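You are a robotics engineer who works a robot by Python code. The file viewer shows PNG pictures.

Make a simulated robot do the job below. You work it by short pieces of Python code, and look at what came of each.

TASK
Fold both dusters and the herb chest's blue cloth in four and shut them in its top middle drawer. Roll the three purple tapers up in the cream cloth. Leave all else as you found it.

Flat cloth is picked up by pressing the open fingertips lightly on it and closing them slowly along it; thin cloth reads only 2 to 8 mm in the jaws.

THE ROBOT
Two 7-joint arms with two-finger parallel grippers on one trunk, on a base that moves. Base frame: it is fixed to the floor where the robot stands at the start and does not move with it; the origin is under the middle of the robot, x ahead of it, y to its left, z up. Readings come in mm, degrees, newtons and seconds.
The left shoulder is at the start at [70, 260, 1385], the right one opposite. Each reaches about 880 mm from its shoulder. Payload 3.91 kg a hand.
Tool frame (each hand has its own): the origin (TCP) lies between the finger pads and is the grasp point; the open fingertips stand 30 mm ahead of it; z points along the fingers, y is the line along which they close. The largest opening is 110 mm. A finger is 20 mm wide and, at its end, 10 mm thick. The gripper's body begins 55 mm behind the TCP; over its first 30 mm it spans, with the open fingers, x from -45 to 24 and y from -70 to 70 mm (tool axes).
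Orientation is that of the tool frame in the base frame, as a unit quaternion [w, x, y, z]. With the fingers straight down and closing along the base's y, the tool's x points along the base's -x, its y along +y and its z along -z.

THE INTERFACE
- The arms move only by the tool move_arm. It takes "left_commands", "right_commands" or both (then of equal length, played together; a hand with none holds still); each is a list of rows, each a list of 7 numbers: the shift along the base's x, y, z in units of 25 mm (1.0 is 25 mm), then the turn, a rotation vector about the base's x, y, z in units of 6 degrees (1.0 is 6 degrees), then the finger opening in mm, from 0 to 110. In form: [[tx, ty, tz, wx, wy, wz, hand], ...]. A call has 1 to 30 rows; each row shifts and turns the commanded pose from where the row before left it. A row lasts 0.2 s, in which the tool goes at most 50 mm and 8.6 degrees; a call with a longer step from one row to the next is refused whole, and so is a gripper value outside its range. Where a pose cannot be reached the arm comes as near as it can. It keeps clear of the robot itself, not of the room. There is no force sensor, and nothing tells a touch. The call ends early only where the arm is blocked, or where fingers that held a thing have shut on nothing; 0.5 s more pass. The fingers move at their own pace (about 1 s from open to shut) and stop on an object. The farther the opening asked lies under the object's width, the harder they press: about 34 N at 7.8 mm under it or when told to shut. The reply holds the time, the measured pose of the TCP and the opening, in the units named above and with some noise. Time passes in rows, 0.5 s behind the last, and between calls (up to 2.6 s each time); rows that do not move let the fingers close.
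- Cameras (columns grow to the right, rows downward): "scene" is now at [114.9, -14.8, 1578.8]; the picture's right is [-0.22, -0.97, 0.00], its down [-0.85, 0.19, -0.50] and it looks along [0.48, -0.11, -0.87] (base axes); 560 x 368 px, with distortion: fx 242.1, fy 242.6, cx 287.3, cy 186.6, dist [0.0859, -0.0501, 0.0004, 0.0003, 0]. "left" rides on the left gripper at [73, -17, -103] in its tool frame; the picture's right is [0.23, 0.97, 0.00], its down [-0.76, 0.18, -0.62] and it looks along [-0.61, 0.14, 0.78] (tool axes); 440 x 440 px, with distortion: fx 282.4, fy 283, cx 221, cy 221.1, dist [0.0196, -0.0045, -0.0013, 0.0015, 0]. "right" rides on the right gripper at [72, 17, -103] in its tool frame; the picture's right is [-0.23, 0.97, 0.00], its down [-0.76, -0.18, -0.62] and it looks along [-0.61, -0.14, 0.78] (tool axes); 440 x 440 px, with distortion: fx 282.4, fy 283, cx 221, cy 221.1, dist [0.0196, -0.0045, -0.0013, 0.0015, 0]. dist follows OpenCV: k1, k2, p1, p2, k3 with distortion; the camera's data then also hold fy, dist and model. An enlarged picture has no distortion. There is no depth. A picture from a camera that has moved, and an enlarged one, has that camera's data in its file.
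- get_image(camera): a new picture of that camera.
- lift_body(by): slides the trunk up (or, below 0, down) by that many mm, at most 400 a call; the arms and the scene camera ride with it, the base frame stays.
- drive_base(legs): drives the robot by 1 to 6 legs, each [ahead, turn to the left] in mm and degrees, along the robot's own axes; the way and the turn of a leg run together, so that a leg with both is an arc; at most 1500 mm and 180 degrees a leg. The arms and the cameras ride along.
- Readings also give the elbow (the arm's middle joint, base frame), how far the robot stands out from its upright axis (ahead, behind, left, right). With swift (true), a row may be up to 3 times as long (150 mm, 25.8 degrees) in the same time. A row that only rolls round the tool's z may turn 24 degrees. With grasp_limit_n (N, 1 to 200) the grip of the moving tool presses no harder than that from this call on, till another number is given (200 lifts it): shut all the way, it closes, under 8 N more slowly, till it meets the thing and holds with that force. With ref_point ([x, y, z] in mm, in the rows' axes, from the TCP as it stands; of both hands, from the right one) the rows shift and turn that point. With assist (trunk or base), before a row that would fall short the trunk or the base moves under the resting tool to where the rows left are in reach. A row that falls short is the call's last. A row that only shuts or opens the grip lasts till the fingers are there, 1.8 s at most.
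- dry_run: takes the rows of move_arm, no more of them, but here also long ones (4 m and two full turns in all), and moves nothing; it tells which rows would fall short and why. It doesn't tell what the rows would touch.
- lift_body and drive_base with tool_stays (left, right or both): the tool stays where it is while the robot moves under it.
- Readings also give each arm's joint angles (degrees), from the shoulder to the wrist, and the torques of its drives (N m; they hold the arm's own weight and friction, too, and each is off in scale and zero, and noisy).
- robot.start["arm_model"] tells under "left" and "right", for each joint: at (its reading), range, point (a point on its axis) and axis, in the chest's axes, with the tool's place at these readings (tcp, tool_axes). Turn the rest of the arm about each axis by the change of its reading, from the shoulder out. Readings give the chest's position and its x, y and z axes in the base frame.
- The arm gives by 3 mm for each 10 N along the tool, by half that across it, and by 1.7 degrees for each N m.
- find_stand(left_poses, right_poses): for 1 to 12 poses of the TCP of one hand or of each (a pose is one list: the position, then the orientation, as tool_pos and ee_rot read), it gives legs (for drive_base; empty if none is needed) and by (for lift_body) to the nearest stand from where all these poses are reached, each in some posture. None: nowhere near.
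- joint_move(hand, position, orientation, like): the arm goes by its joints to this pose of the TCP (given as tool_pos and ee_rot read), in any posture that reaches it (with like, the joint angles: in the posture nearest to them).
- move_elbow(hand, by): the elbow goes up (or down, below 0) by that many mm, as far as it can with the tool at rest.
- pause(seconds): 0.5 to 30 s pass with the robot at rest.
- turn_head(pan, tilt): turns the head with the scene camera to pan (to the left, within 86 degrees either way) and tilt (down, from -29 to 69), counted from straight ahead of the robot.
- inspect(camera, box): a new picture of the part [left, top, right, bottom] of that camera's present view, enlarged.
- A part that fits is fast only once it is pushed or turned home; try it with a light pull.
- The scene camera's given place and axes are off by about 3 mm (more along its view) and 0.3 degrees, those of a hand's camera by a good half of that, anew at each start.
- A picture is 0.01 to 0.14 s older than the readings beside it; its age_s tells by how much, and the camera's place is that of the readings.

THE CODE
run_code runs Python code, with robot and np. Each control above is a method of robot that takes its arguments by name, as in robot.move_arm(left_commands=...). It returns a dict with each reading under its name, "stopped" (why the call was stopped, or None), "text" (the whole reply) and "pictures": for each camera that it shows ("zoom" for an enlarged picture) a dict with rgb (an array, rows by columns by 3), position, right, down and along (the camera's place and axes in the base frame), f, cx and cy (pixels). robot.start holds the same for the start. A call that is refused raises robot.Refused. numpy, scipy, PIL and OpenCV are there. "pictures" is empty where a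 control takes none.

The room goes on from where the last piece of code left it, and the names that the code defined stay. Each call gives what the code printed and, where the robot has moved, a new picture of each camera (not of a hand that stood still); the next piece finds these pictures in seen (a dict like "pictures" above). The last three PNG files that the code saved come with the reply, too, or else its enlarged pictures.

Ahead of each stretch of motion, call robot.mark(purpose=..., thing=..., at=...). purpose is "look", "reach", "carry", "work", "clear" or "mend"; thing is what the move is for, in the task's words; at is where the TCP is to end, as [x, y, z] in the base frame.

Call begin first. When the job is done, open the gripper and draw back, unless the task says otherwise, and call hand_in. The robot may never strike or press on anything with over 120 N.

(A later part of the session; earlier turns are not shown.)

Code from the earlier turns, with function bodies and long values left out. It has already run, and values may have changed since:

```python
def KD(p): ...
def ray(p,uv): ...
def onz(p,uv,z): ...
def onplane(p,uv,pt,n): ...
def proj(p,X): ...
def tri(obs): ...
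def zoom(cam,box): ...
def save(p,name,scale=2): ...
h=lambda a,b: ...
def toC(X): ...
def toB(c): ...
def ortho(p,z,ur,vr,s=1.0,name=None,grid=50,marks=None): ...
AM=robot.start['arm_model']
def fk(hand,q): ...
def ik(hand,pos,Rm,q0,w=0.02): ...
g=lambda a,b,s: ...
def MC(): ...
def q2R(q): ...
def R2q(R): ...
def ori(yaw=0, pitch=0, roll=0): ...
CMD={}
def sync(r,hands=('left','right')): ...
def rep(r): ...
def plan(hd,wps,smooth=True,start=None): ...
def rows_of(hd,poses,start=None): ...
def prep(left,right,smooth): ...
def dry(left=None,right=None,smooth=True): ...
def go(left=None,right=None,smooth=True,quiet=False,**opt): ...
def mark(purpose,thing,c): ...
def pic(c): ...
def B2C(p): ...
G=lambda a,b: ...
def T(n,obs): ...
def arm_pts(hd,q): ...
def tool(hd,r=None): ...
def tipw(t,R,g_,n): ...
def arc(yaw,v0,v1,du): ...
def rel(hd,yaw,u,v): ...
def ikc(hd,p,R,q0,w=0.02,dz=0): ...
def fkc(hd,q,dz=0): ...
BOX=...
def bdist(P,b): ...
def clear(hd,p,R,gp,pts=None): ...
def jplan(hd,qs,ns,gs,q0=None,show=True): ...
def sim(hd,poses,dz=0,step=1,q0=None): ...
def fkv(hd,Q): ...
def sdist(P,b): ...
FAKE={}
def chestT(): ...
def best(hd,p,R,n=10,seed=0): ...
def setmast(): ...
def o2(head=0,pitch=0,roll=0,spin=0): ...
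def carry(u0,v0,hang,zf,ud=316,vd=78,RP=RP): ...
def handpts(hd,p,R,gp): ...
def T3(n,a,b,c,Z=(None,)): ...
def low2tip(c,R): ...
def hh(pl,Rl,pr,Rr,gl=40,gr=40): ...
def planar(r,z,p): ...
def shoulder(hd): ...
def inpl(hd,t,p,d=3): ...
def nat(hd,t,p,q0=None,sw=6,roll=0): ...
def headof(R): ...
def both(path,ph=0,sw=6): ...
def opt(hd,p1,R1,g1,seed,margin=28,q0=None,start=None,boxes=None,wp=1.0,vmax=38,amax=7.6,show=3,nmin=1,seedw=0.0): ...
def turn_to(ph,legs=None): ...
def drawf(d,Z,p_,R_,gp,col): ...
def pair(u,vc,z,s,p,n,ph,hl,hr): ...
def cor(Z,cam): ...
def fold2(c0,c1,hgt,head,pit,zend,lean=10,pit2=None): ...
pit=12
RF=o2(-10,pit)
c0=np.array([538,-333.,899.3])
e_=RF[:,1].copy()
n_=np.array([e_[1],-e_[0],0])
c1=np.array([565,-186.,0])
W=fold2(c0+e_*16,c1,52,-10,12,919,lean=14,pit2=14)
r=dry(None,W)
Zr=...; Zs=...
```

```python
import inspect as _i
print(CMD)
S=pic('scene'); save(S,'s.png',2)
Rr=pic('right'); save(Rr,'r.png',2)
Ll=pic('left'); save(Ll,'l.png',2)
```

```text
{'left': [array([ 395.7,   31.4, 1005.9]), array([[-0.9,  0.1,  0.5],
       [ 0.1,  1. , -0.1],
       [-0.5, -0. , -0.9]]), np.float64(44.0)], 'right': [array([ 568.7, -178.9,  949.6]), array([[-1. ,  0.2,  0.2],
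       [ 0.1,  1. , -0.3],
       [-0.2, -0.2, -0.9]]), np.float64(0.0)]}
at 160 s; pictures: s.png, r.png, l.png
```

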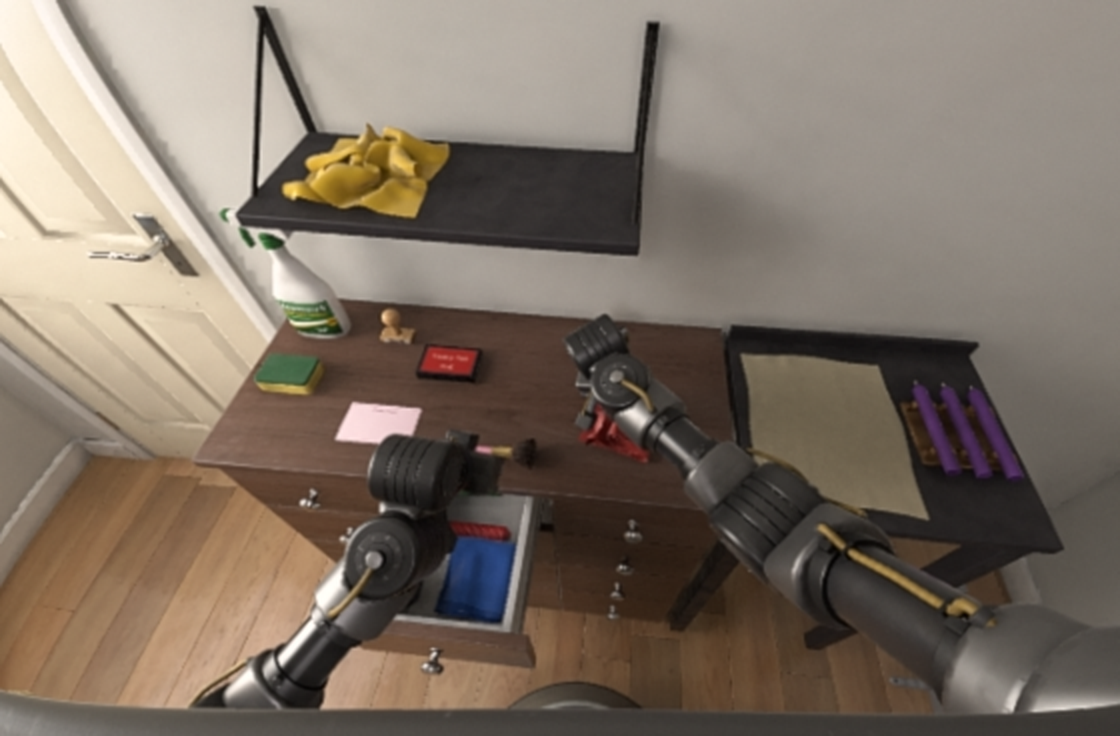

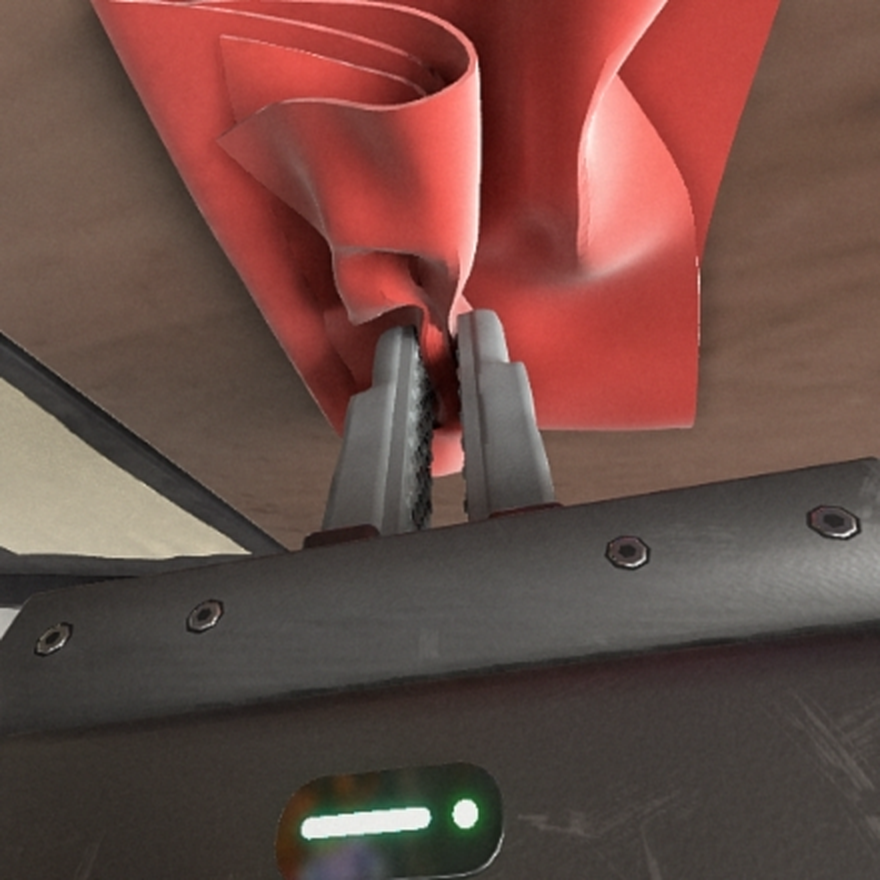

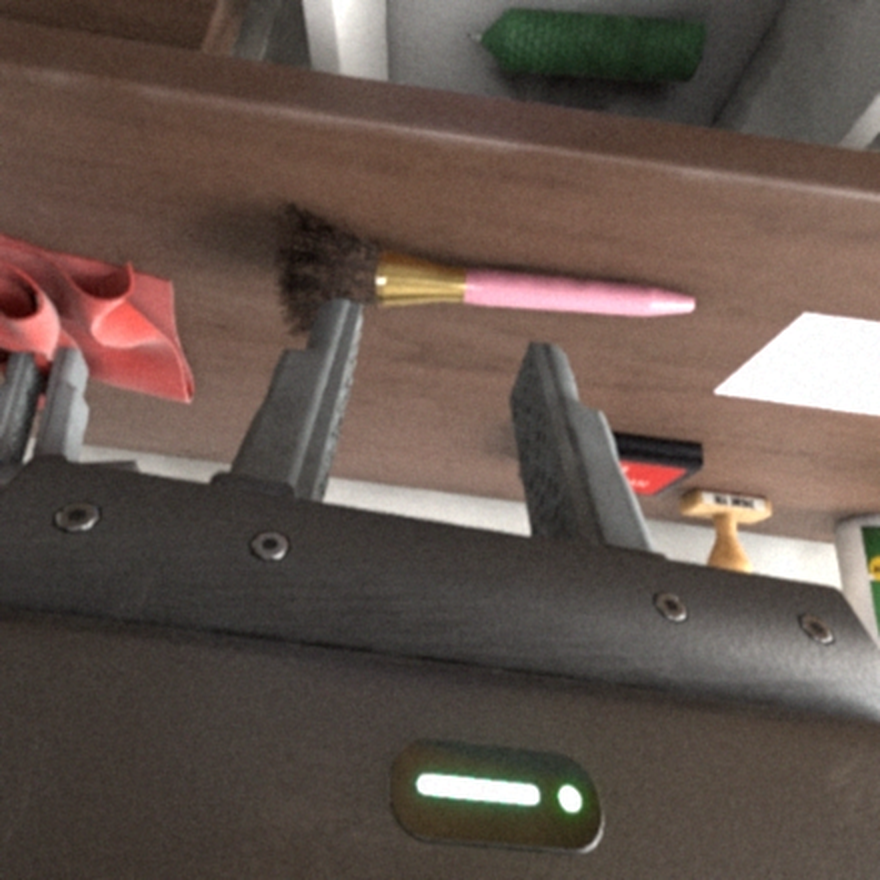

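```python
Z1=zoom('scene',[270,180,350,250]);save(Z1,'z1.png',2)
Z2=zoom('left',[0,90,130,220]);save(Z2,'z2.png',2)
ortho(cor(Rr,'right') if False else Rr,905,(470,680),(-300,-80),4,'o.png',grid=25)
print(e_,n_)
```

```text
[0.2 1.  0. ] [ 1.  -0.2  0. ]
at 160 s; pictures: z1.png, z2.png, o.png
```

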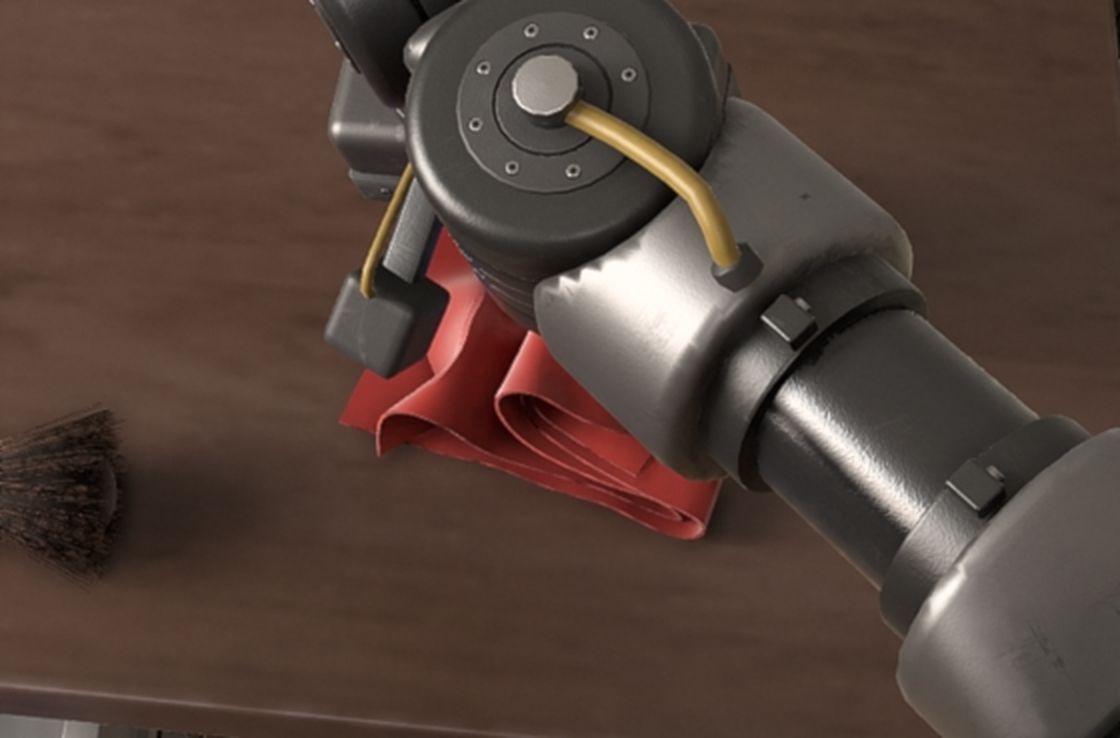

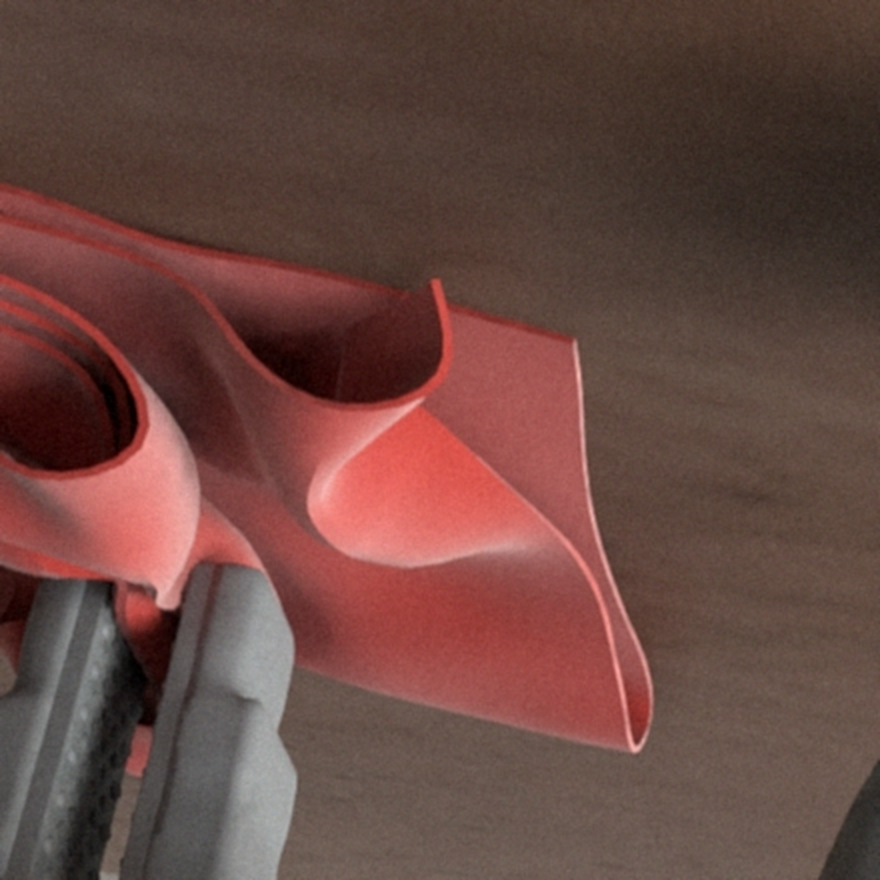

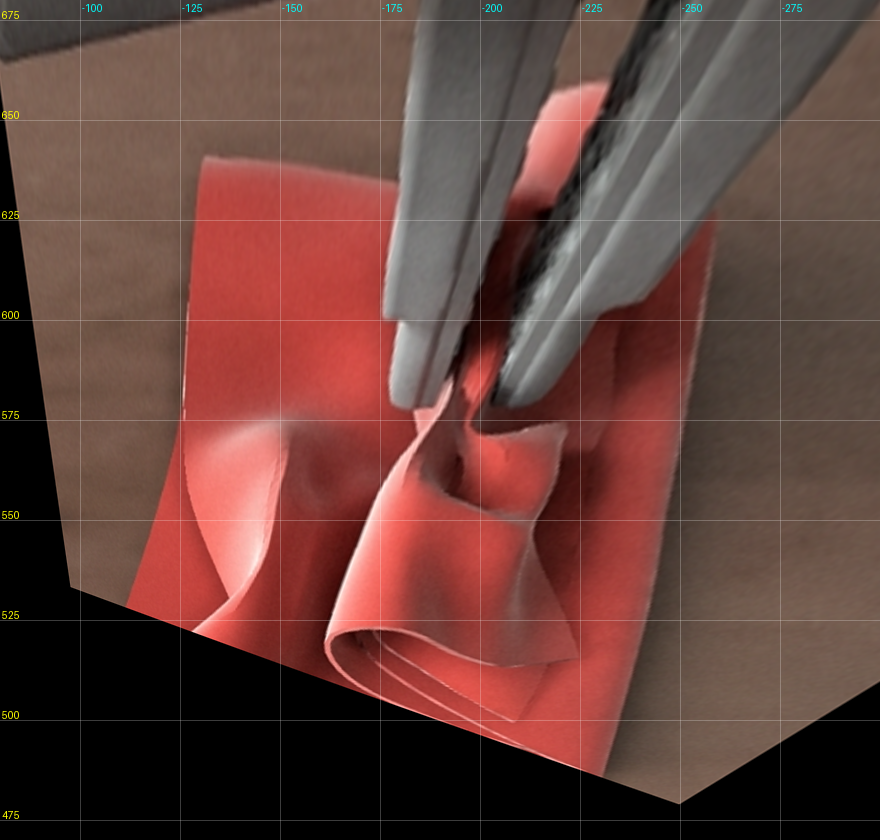

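```python
c0=np.array([565,-186,919.])
R1=o2(-10,18,-12);R2=o2(-10,22,-10)
wA=[(None,None,34,1)]
c1=c0+e_*18+[0,0,2];c2=c0+e_*40+[-2,0,3]
wB=[tipw(low2tip(c1,R1),R1,34,2),tipw(low2tip(c2,R2),R2,32,2)]
mark('clear','red duster',wB[-1][0])
r=dry(right=wB)
if 'every' in r['text']:
    go(right=wA,quiet=True);go(right=wB)
    Z1=zoom('scene',[270,180,350,250]);save(Z1,'z1.png',2)
    Z2=zoom('left',[0,90,130,220]);save(Z2,'z2.png',2)
    Rr=pic('right');save(Rr,'r.png',2)
```

```text
right_commands 4 max step 11.0 mm 2.2 deg
every row is in reach
t 162.0 stopped None base [-81.9, -137.8, -13.0] chest z 1429.4
left [ 395.8   31.5 1005.8] err [ 0.1  0.1 -0.1] rot err 0.0 gap 44.3 elbow [  52.   175.9 1059. ]
    q [4.3, 12.7, -37.1, 120.6, 29.5, -89.1, -2.6] tau [7.83, -1.09, 1.76, 7.27, -0.08, 0.45, -0.07]
right [ 569.3 -140.7  953.5] err [0.4 0.2 0.4] rot err 0.3 gap 33.5 elbow [ 291.8 -320.9 1142. ]
    q [36.6, -6.4, -50.1, 61.5, 16.8, -89.3, 43.6] tau [19.29, -6.99, 2.4, 5.99, 0.29, 0.35, -0.06]
at 162 s; pictures: scene, right, z1.png, z2.png, r.png
```

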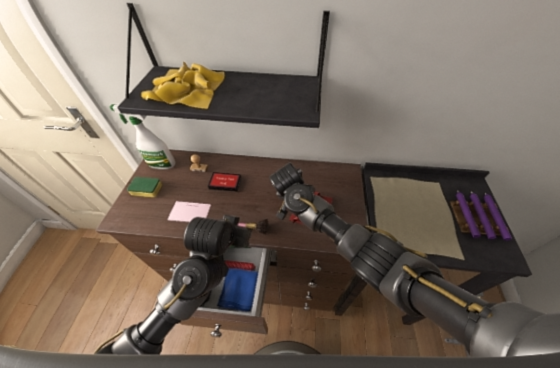

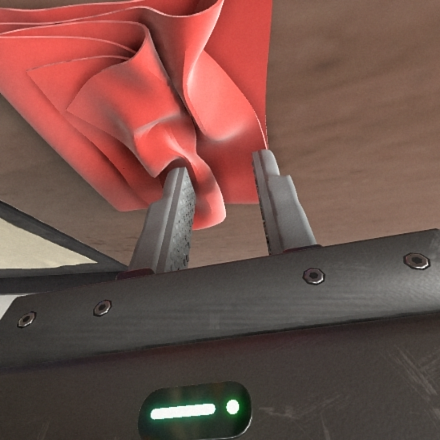

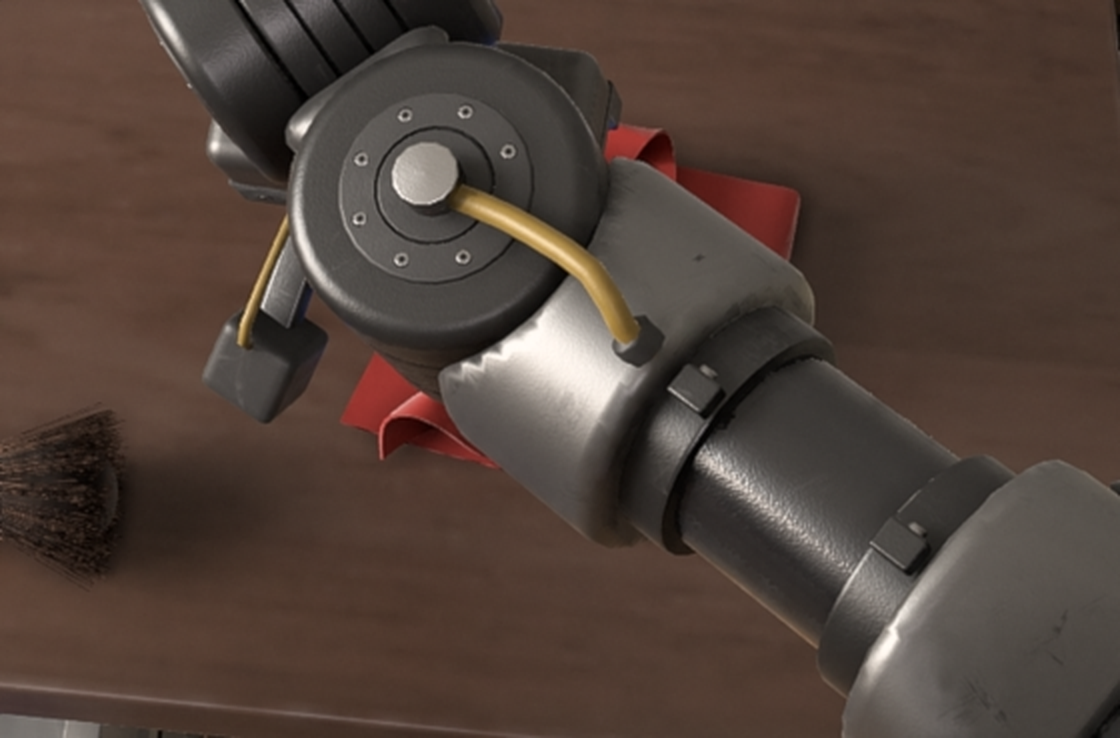

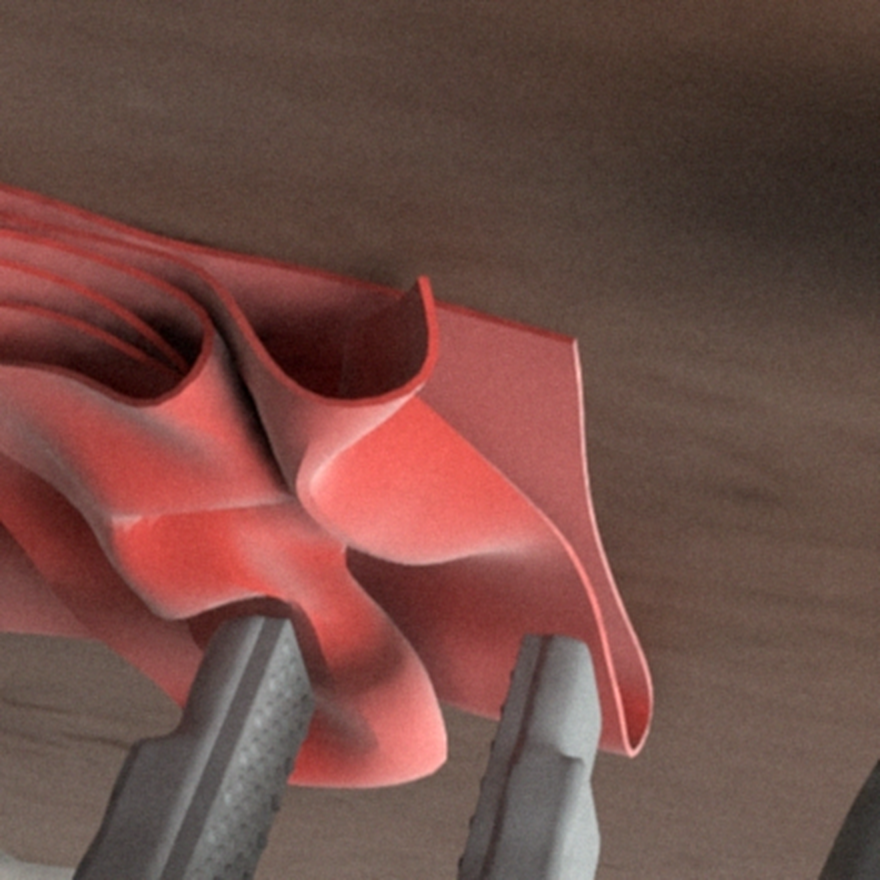

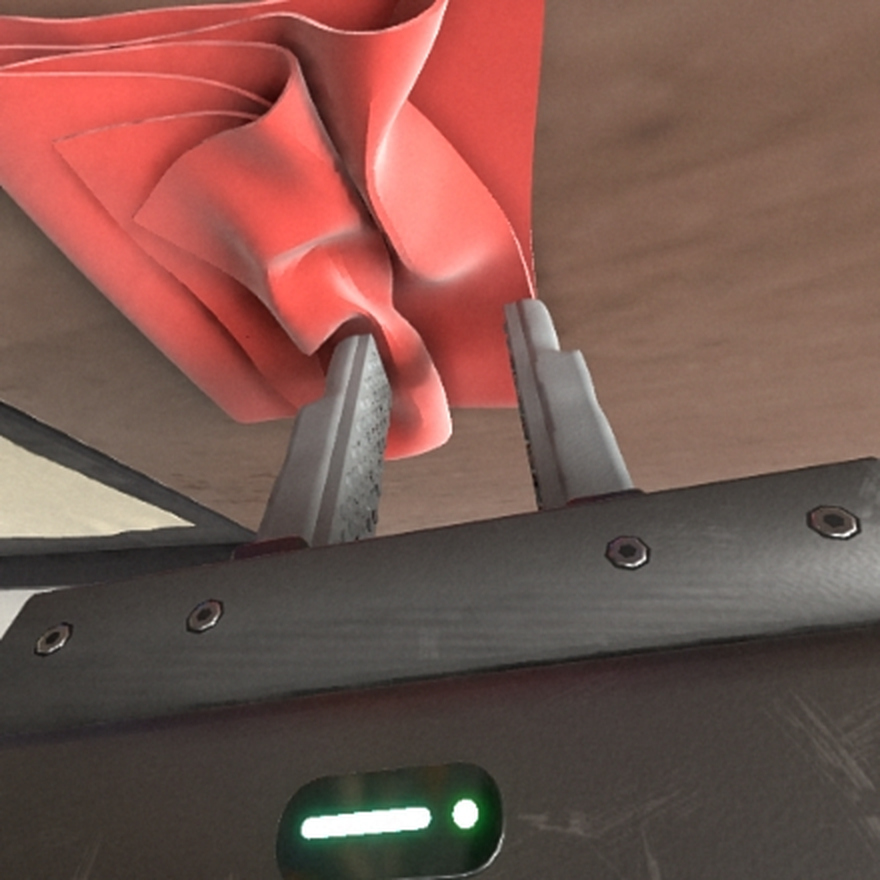

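```python
ortho(Rr,915,(470,680),(-300,-80),4,'o.png',grid=25)
Z3=zoom('right',[20,0,280,260]);save(Z3,'z3.png',2)
Z2=zoom('left',[0,100,110,210]);save(Z2,'z2.png',2)
```

```text
at 162 s; pictures: o.png, z3.png, z2.png
```

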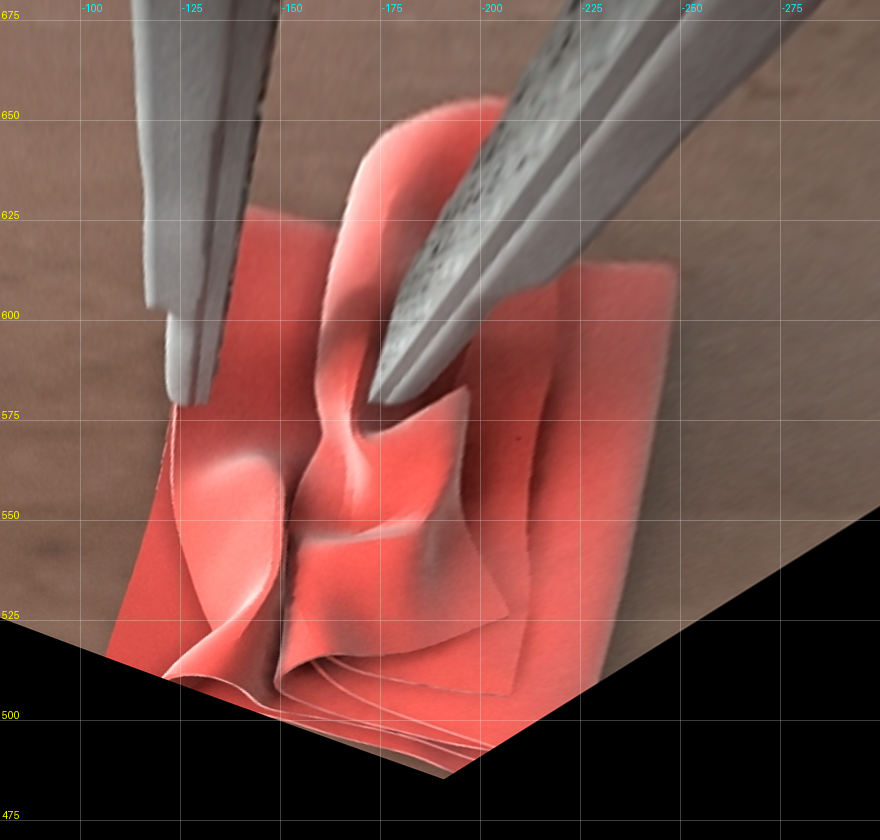

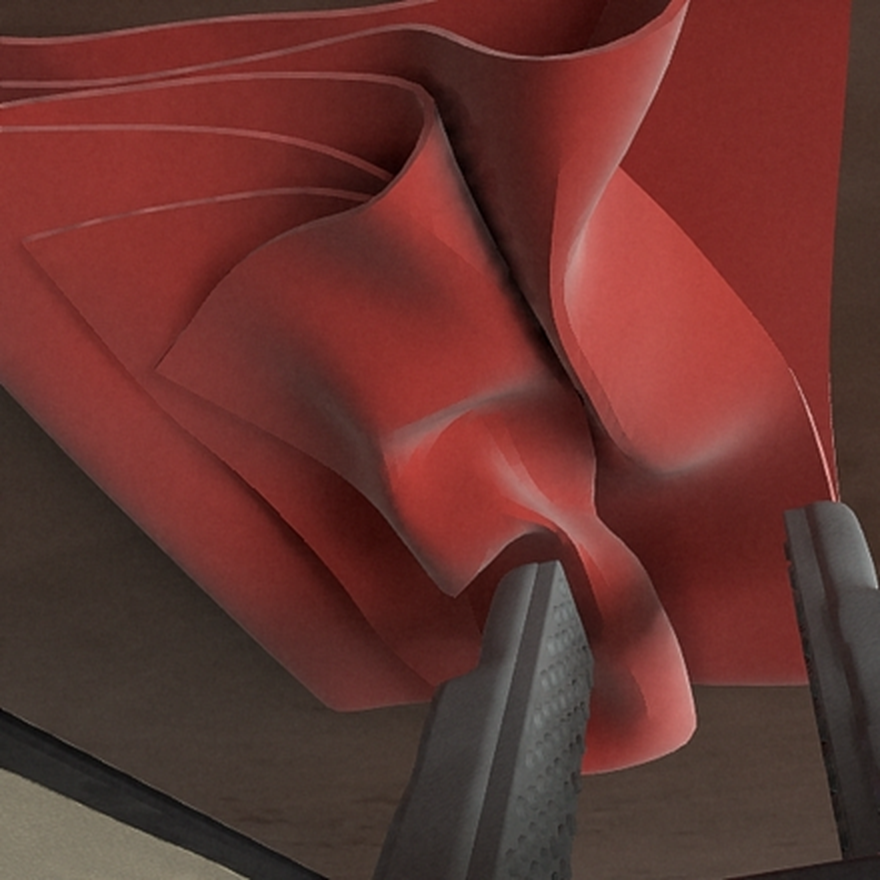

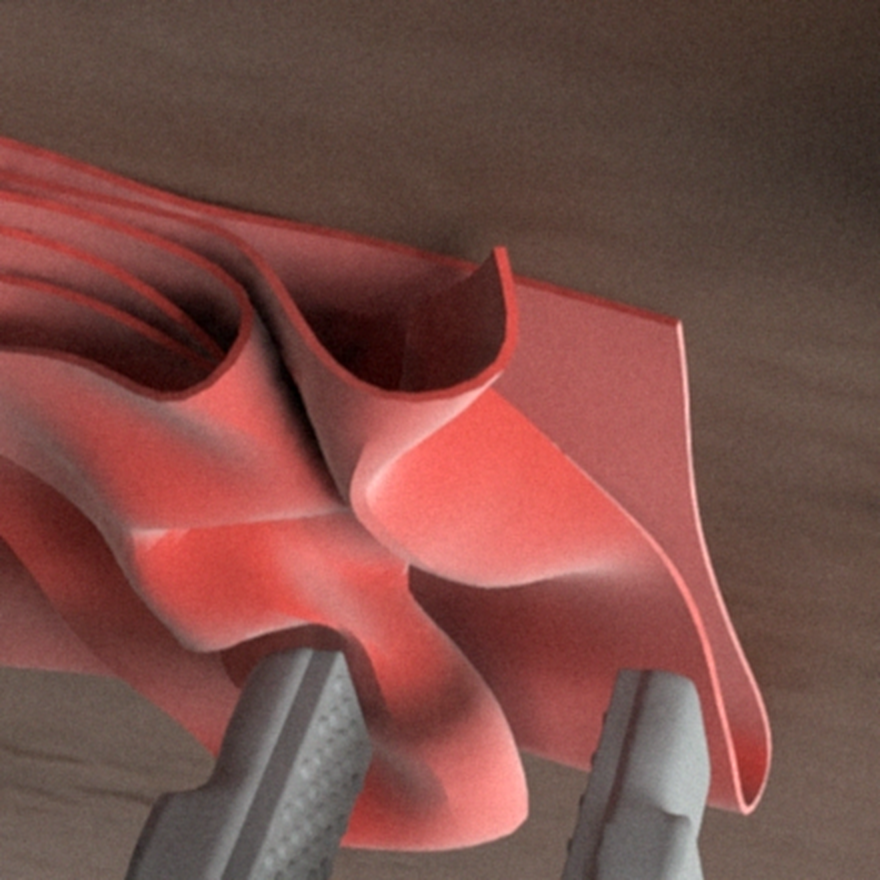

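```python
R3=o2(-10,26,-8);R4=o2(-10,30,-6)
c3=c0+e_*62+[-3,0,0];c4=c0+e_*84+[-4,0,-2]
wB=[tipw(low2tip(c3,R3),R3,28,2),tipw(low2tip(c4,R4),R4,26,2)]
print(c3,c4)
r=dry(right=wB)
if 'every' in r['text']:
    go(right=wB)
    Z2=zoom('left',[0,100,130,230]);save(Z2,'z2.png',2)
    Rr=pic('right');save(Rr,'r.png',2)
    ortho(Rr,915,(470,680),(-280,-60),4,'o.png',grid=25)
```

```text
[ 572.8 -124.9  919. ] [ 575.6 -103.3  917. ]
right_commands 4 max step 10.6 mm 2.2 deg
every row is in reach
t 163.8 stopped None base [-81.9, -137.8, -13.0] chest z 1429.4
left [ 395.8   31.1 1005.9] err [ 0.1 -0.3  0. ] rot err 0.0 gap 44.3 elbow [  52.   175.9 1059. ]
    q [4.3, 12.7, -37.1, 120.6, 29.5, -89.1, -2.6] tau [7.81, -1.19, 1.64, 7.24, -0.11, 0.42, -0.01]
right [570.7 -99.3 948.4] err [ 0.8 -0.4  0.6] rot err 0.4 gap 24.8 elbow [ 288.4 -305.1 1144. ]
    q [37.2, -8.4, -58.0, 58.5, 20.7, -80.6, 49.1] tau [18.03, -7.01, 2.65, 5.95, 0.48, 0.37, -0.07]
at 164 s; pictures: scene, right, z2.png, r.png, o.png
```

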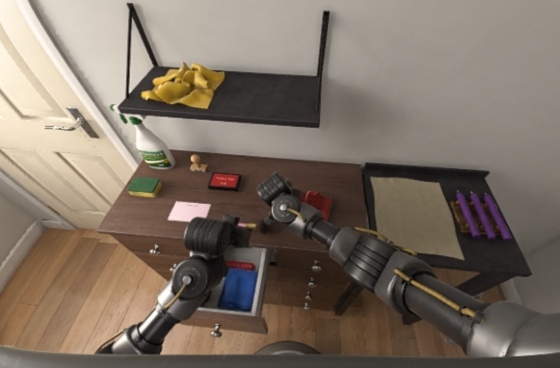

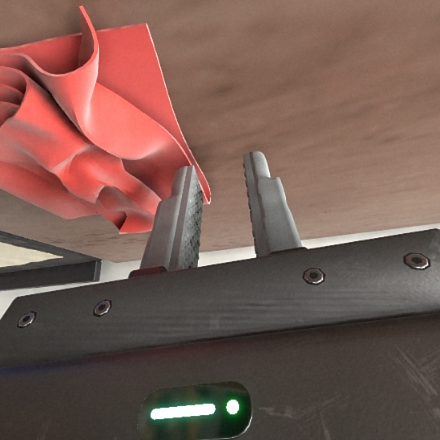

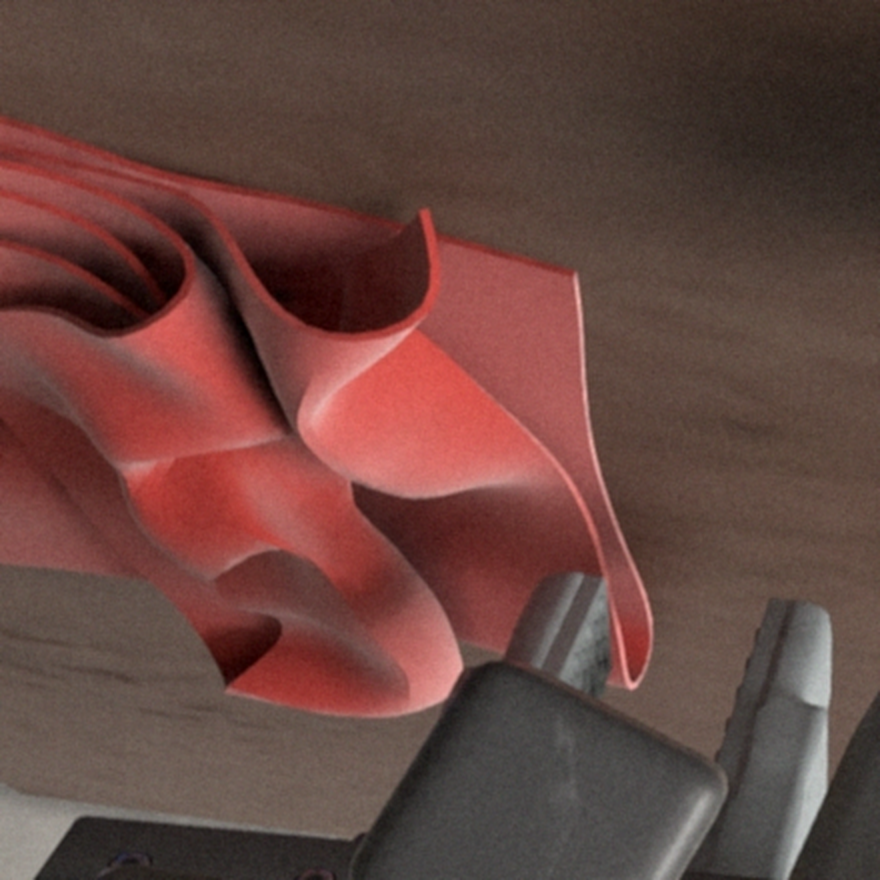

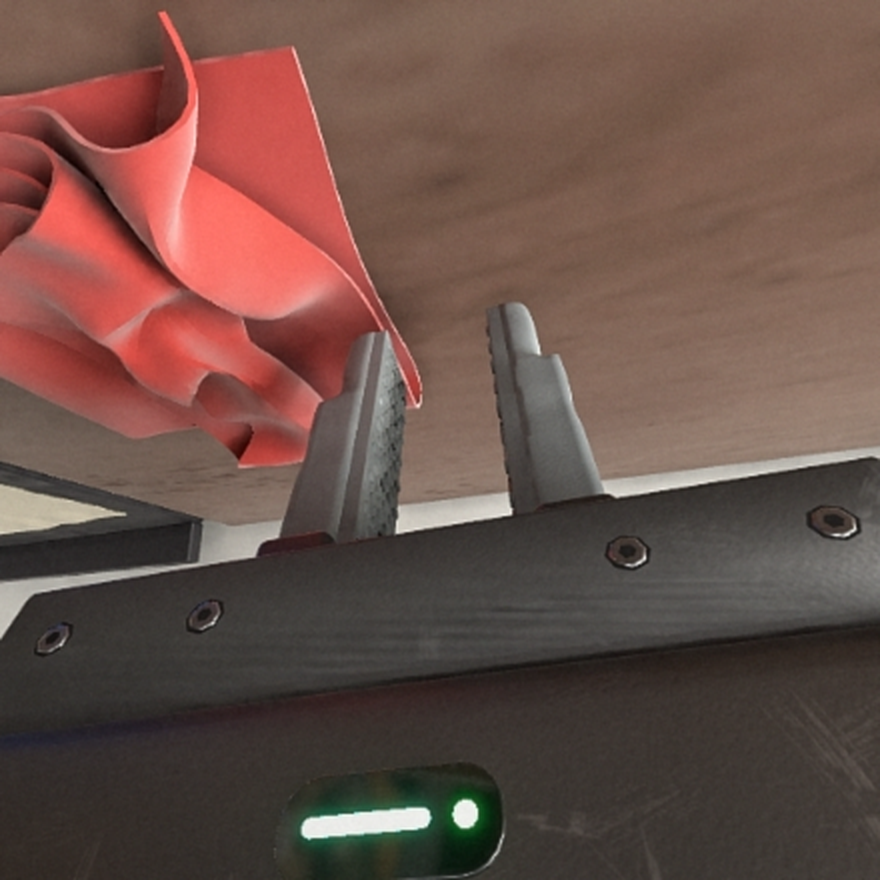

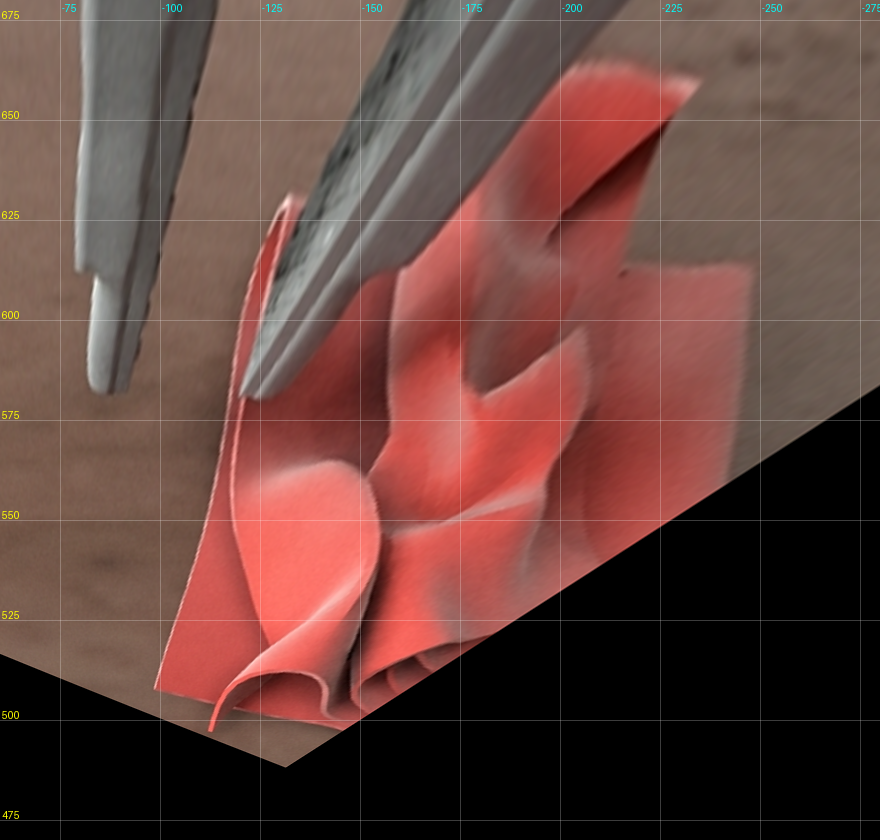

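```python
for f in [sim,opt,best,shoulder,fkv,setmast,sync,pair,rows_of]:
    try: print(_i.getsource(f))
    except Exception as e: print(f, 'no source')
print(BOX); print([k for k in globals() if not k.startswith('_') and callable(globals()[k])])
print(np.array(AM['left']['range']),np.array(AM['right']['range']))
```

```text
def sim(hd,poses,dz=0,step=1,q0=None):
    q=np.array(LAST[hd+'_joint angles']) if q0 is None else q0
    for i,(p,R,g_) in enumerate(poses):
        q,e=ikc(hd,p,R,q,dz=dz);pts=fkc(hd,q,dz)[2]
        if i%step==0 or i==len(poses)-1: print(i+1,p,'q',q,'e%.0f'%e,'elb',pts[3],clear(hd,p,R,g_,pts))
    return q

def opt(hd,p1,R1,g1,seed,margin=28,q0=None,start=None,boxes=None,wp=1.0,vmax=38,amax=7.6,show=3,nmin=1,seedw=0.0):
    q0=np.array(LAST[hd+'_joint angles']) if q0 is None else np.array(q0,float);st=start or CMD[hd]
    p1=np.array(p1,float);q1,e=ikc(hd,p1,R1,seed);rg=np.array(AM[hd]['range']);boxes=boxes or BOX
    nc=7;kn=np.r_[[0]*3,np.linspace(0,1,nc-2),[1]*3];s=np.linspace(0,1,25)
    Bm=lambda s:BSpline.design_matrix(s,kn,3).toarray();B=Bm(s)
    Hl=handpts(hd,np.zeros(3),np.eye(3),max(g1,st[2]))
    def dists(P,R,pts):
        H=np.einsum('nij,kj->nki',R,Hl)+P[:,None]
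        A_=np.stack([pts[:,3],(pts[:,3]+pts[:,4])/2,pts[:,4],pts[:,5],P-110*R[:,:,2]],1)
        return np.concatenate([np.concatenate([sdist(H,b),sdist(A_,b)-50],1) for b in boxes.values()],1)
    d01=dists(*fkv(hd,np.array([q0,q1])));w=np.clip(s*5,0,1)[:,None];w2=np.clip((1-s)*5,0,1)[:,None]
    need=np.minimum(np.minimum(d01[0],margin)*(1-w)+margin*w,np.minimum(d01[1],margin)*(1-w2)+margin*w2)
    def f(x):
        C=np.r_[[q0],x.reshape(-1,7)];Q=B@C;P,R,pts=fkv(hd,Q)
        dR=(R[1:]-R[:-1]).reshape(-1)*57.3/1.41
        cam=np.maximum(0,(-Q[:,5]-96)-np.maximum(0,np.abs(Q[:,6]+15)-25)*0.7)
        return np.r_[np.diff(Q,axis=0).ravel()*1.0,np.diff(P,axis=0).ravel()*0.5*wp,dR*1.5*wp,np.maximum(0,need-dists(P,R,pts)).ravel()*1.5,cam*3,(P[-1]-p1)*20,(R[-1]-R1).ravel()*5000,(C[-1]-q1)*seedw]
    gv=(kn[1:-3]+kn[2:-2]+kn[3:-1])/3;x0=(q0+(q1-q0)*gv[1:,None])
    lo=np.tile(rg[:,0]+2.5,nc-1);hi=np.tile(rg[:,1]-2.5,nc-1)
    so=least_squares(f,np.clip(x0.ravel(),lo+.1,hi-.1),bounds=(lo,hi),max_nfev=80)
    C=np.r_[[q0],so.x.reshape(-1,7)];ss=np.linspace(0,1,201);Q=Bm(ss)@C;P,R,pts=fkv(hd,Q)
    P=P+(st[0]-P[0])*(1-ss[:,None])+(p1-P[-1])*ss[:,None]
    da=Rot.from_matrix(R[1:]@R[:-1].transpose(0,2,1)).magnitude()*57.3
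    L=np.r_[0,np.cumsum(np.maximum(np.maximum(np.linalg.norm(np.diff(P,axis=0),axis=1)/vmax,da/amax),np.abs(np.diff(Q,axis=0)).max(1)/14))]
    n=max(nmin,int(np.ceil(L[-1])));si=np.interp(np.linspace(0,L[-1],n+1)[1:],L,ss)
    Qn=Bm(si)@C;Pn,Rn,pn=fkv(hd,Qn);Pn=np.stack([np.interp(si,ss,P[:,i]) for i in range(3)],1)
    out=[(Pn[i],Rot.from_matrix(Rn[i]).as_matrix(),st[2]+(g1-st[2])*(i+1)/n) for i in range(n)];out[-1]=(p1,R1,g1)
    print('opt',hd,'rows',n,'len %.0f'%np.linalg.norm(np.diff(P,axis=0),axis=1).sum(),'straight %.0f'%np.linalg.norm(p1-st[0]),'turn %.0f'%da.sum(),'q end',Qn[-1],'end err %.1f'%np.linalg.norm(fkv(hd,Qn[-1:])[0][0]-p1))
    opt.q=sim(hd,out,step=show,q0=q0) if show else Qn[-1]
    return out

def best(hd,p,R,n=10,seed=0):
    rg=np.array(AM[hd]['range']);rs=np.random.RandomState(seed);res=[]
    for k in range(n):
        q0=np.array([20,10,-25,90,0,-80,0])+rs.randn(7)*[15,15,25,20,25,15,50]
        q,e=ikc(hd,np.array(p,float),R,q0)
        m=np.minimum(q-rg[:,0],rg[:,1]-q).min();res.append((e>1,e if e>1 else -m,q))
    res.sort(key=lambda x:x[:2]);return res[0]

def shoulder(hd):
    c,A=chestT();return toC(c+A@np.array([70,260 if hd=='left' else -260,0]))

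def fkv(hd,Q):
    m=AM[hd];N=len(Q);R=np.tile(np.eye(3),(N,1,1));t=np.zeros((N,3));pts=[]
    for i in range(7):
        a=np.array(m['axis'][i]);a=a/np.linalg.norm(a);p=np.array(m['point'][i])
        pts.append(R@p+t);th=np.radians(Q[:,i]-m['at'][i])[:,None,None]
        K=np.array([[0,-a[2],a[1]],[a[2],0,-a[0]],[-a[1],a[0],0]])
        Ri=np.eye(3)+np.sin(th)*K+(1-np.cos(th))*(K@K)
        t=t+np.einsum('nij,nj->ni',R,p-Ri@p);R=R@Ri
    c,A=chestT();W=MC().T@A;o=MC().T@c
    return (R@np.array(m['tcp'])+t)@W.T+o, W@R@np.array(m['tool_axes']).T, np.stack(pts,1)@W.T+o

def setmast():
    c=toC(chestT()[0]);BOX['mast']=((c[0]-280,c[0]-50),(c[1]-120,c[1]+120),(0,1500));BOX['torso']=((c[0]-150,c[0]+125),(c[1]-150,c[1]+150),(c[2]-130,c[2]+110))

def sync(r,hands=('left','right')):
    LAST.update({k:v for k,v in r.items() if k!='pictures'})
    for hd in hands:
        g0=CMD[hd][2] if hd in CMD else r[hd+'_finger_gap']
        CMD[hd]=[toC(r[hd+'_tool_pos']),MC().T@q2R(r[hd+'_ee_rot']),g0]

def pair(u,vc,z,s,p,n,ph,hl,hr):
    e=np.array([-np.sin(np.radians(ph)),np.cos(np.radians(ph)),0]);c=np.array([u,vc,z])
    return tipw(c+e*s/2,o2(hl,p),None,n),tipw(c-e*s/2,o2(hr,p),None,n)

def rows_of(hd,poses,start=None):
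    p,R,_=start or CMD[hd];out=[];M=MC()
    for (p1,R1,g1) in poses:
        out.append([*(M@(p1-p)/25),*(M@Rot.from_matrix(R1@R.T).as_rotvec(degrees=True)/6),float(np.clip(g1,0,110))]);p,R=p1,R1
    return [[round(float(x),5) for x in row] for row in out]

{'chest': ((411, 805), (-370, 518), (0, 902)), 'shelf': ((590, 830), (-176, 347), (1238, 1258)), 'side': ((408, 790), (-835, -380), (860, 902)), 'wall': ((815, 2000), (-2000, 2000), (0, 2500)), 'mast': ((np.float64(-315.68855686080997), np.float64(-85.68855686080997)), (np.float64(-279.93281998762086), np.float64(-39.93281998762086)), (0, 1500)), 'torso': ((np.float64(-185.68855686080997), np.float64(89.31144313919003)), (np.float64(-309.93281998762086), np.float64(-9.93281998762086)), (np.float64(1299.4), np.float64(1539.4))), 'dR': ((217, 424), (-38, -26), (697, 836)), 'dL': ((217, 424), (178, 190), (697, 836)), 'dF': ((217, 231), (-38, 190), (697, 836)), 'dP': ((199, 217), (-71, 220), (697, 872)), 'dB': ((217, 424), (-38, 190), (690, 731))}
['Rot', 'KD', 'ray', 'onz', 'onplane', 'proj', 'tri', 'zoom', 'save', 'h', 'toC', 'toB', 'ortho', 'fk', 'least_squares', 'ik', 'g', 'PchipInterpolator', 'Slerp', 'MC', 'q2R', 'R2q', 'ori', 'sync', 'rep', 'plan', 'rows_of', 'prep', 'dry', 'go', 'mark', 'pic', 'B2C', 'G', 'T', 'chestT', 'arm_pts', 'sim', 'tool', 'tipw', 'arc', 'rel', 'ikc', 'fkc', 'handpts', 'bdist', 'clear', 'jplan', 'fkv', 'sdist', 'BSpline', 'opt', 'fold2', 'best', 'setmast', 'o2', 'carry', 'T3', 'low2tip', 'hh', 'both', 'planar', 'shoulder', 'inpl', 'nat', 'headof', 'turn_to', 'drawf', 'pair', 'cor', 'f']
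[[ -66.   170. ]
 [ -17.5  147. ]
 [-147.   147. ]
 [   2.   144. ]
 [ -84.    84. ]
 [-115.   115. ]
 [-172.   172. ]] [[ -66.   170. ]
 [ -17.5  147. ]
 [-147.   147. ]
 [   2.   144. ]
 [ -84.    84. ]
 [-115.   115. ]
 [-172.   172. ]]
at 164 s; pictures: none, as the robot has not moved
```

```python
def tp(t,R): return np.array(t,float)-30*R[:,2]
for ph in (6.2,20,28,36,45):
    FAKE['s']=(-32,-157,ph,1430)
    for nm,t,R in [('pinch',(556,-232,903),o2(-9,10)),('above',(320,0,870),o2(0,0)),('end',(318,88,757),o2(0,-2))]:
        b=best('right',tp(t,R),R,n=6);print('right',ph,nm,b)
for ph in (6.2,-5,-15,-22):
    FAKE['s']=(-32,-157,ph,1430)
    for nm,t,R in [('pinch',(556,-232,903),o2(-9,10)),('above',(320,0,870),o2(0,0)),('end',(318,88,757),o2(0,-2))]:
        b=best('left',tp(t,R),R,n=6);print('left',ph,nm,b)
FAKE.clear()
```

```text
right 6.2 pinch (np.False_, np.float64(-14.979686160750687), array([ 23.6,  -2.5, -20.3,  77.1,   1.6, -91.9,  33.7]))
right 6.2 above (np.True_, np.float64(14.883753735662035), array([ 12.9, -14.5, -52.8,  77.8,   5.1, -95.8,  55.2]))
right 6.2 end (np.True_, np.float64(85.33719281994682), array([ 24.8, -14.5, -64.7,  51.2, -35.5, -61.1, 105.4]))
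right 20 pinch (np.False_, np.float64(-18.33675365162216), array([ 13.6,   4.7,  -7.7,  91.9,   4.4, -96.7,  31.6]))
right 20 above (np.False_, np.float64(-9.839680370643045), array([  12.2,   -7.7,  -50.7,   85.4,   27.5, -100.1,   43.8]))
right 20 end (np.True_, np.float64(28.253707256270072), array([ 28.6, -14.5, -54.6,  41.7, -37.8, -62. , 109.7]))
right 28 pinch (np.False_, np.float64(-16.7410825741716), array([  7.3,   6.9,   1.3,  98.9,   6.2, -98.3,  29.3]))
right 28 above (np.False_, np.float64(-13.561988907542556), array([   7.3,   -3.6,  -40.2,   93.4,   10. , -101.4,   58.4]))
right 28 end (np.False_, np.float64(-3.000000000002384), array([ 21.9, -14.5, -38.7,  45.8, -15.7, -71.7,  83.7]))
right 36 pinch (np.False_, np.float64(-15.891846014588538), array([  1.1,   7.1,  11.7, 104.8,   7.9, -99.1,  25.9]))
right 36 above (np.False_, np.float64(-12.406423655070427), array([   3.4,    0.6,  -35.2,   99.9,   11.2, -102.6,   60.2]))
right 36 end (np.False_, np.float64(-4.019453058567272), array([ 13.4, -13.5, -29.2,  57.8,  13. , -76.6,  54.9]))
right 45 pinch (np.False_, np.float64(-15.67859036918938), array([ -4.7,   5. ,  25.1, 110. ,   9.6, -99.3,  20.4]))
right 45 above (np.False_, np.float64(-11.834785085553463), array([  -1.9,    4.3,  -28.9,  106.7,   12.6, -103.2,   61.7]))
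right 45 end (np.False_, np.float64(-8.796761724383494), array([  8.3,  -8.7, -23.5,  68.2,  15.1, -79.6,  54.7]))
left 6.2 pinch (np.True_, np.float64(45.69920717461182), array([ 49.2, -14.5, -57.2,  42.4, -52.8, -56.4,  90.9]))
left 6.2 above (np.False_, np.float64(-12.058854318616525), array([  -1.8,   -0.1,  -23.9,  104.5,   -3.6, -102.9,   21.2]))
left 6.2 end (np.False_, np.float64(-19.1081335852709), array([ -2. ,   1.6,  -8.7,  84.2, -12.9, -83.8,  15.3]))
left -5 pinch (np.False_, np.float64(-3.0000000000547455), array([ 34.3, -14.5, -29.8,  54.6,  -6.8, -82.2,  35.7]))
left -5 above (np.False_, np.float64(-12.214338321024556), array([  -9.2,    2.5,  -15.1,  112.3,   -0. , -102.8,   20.3]))
left -5 end (np.False_, np.float64(-18.115358838979862), array([-10. ,   0.6,   4.7,  91.7, -12.9, -83.6,  13.2]))
left -15 pinch (np.False_, np.float64(-10.836006113732115), array([ 27.2,  -6.7, -23.6,  70.1,  -0.8, -88.9,  31.2]))
left -15 above (np.False_, np.float64(-13.513296522661136), array([ -16.6,    2.5,   -6. ,  118.2,    3.3, -101.5,   18.2]))
left -15 end (np.False_, np.float64(-14.218823288677791), array([-15.9,  -3.3,  18.7,  96.7, -14.3, -82.4,  10.3]))
left -22 pinch (np.False_, np.float64(-15.574482532740921), array([ 22.4,  -1.9, -18.2,  78.9,   0.2, -92.2,  30.7]))
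left -22 above (np.False_, np.float64(-15.063560357649322), array([-21.8,   0.5,   1.4, 121.7,   5.7, -99.9,  15.3]))
left -22 end (np.False_, np.float64(-9.972062019387193), array([-18.4,  -7.5,  30. ,  99.2, -16.9, -81.2,   7.9]))
at 164 s; pictures: none, as the robot has not moved
```

```python
RP=o2(-11,8,5)
tF=np.array([554,-233,935.])
w=[tipw((578,-115,950),o2(-10,26,-4),30,2),tipw((568,-175,968),o2(-11,17,1),38,2),tipw((557,-222,956),o2(-11,10,4),42,2),tipw(tF,RP,42,2)]
mark('mend','red duster',tp((554,-233,903),RP))
sim('right',plan('right',w),step=2)
r=dry(right=w)
if 'every' in r['text']:
    go(right=w)
    Rr=pic('right');save(Rr,'r.png',2)
    ortho(cor(Rr,'right'),908,(470,680),(-300,-80),4,'o.png',grid=25)
    Z1=zoom('scene',[270,180,350,250]);save(Z1,'z1.png',2)
```

```text
1 [ 567.8 -102.4  963.6] q [ 36.9  -7.6 -55.7  62.7  20.2 -84.4  47.6] e0 elb [ 289.2 -311.6 1142.6] chest 28
3 [ 562.5 -137.9  989.7] q [ 33.1  -4.5 -44.6  74.5  18.1 -91.9  41. ] e0 elb [ 278.5 -337.  1127. ] chest 55
5 [ 555.  -203.   992.9] q [ 26.9  -3.1 -27.8  83.4  15.4 -97.6  29.5] e0 elb [ 251.5 -356.1 1105.5] shelf 54
7 [ 550.  -231.3  976.4] q [ 24.2  -4.4 -18.5  83.4  13.8 -98.1  22.9] e0 elb [ 237.6 -353.4 1098.2] chest 41
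8 [ 549.4 -234.7  964.6] q [ 23.7  -5.2 -16.3  81.8  13.4 -96.7  21.4] e0 elb [ 234.1 -350.2 1096.9] chest 29
right_commands 8 max step 36.7 mm 5.2 deg
every row is in reach
t 165.8 stopped None base [-81.9, -137.8, -13.0] chest z 1429.4
left [ 395.9   31.4 1005.8] err [ 0.2  0.1 -0.1] rot err 0.0 gap 44.3 elbow [  52.   175.9 1059. ]
    q [4.3, 12.7, -37.1, 120.6, 29.5, -89.1, -2.6] tau [8.06, -0.96, 1.8, 7.21, -0.07, 0.43, -0.05]
right [ 550. -235.  965.] err [ 0.6 -0.3  0.4] rot err 0.3 gap 41.9 elbow [ 234.6 -351.4 1097. ]
    q [23.7, -5.0, -16.4, 82.0, 12.6, -96.7, 22.4] tau [17.51, -3.61, -0.4, 7.06, 0.0, 0.21, 0.01]
at 166 s; pictures: scene, right, r.png, o.png, z1.png
```

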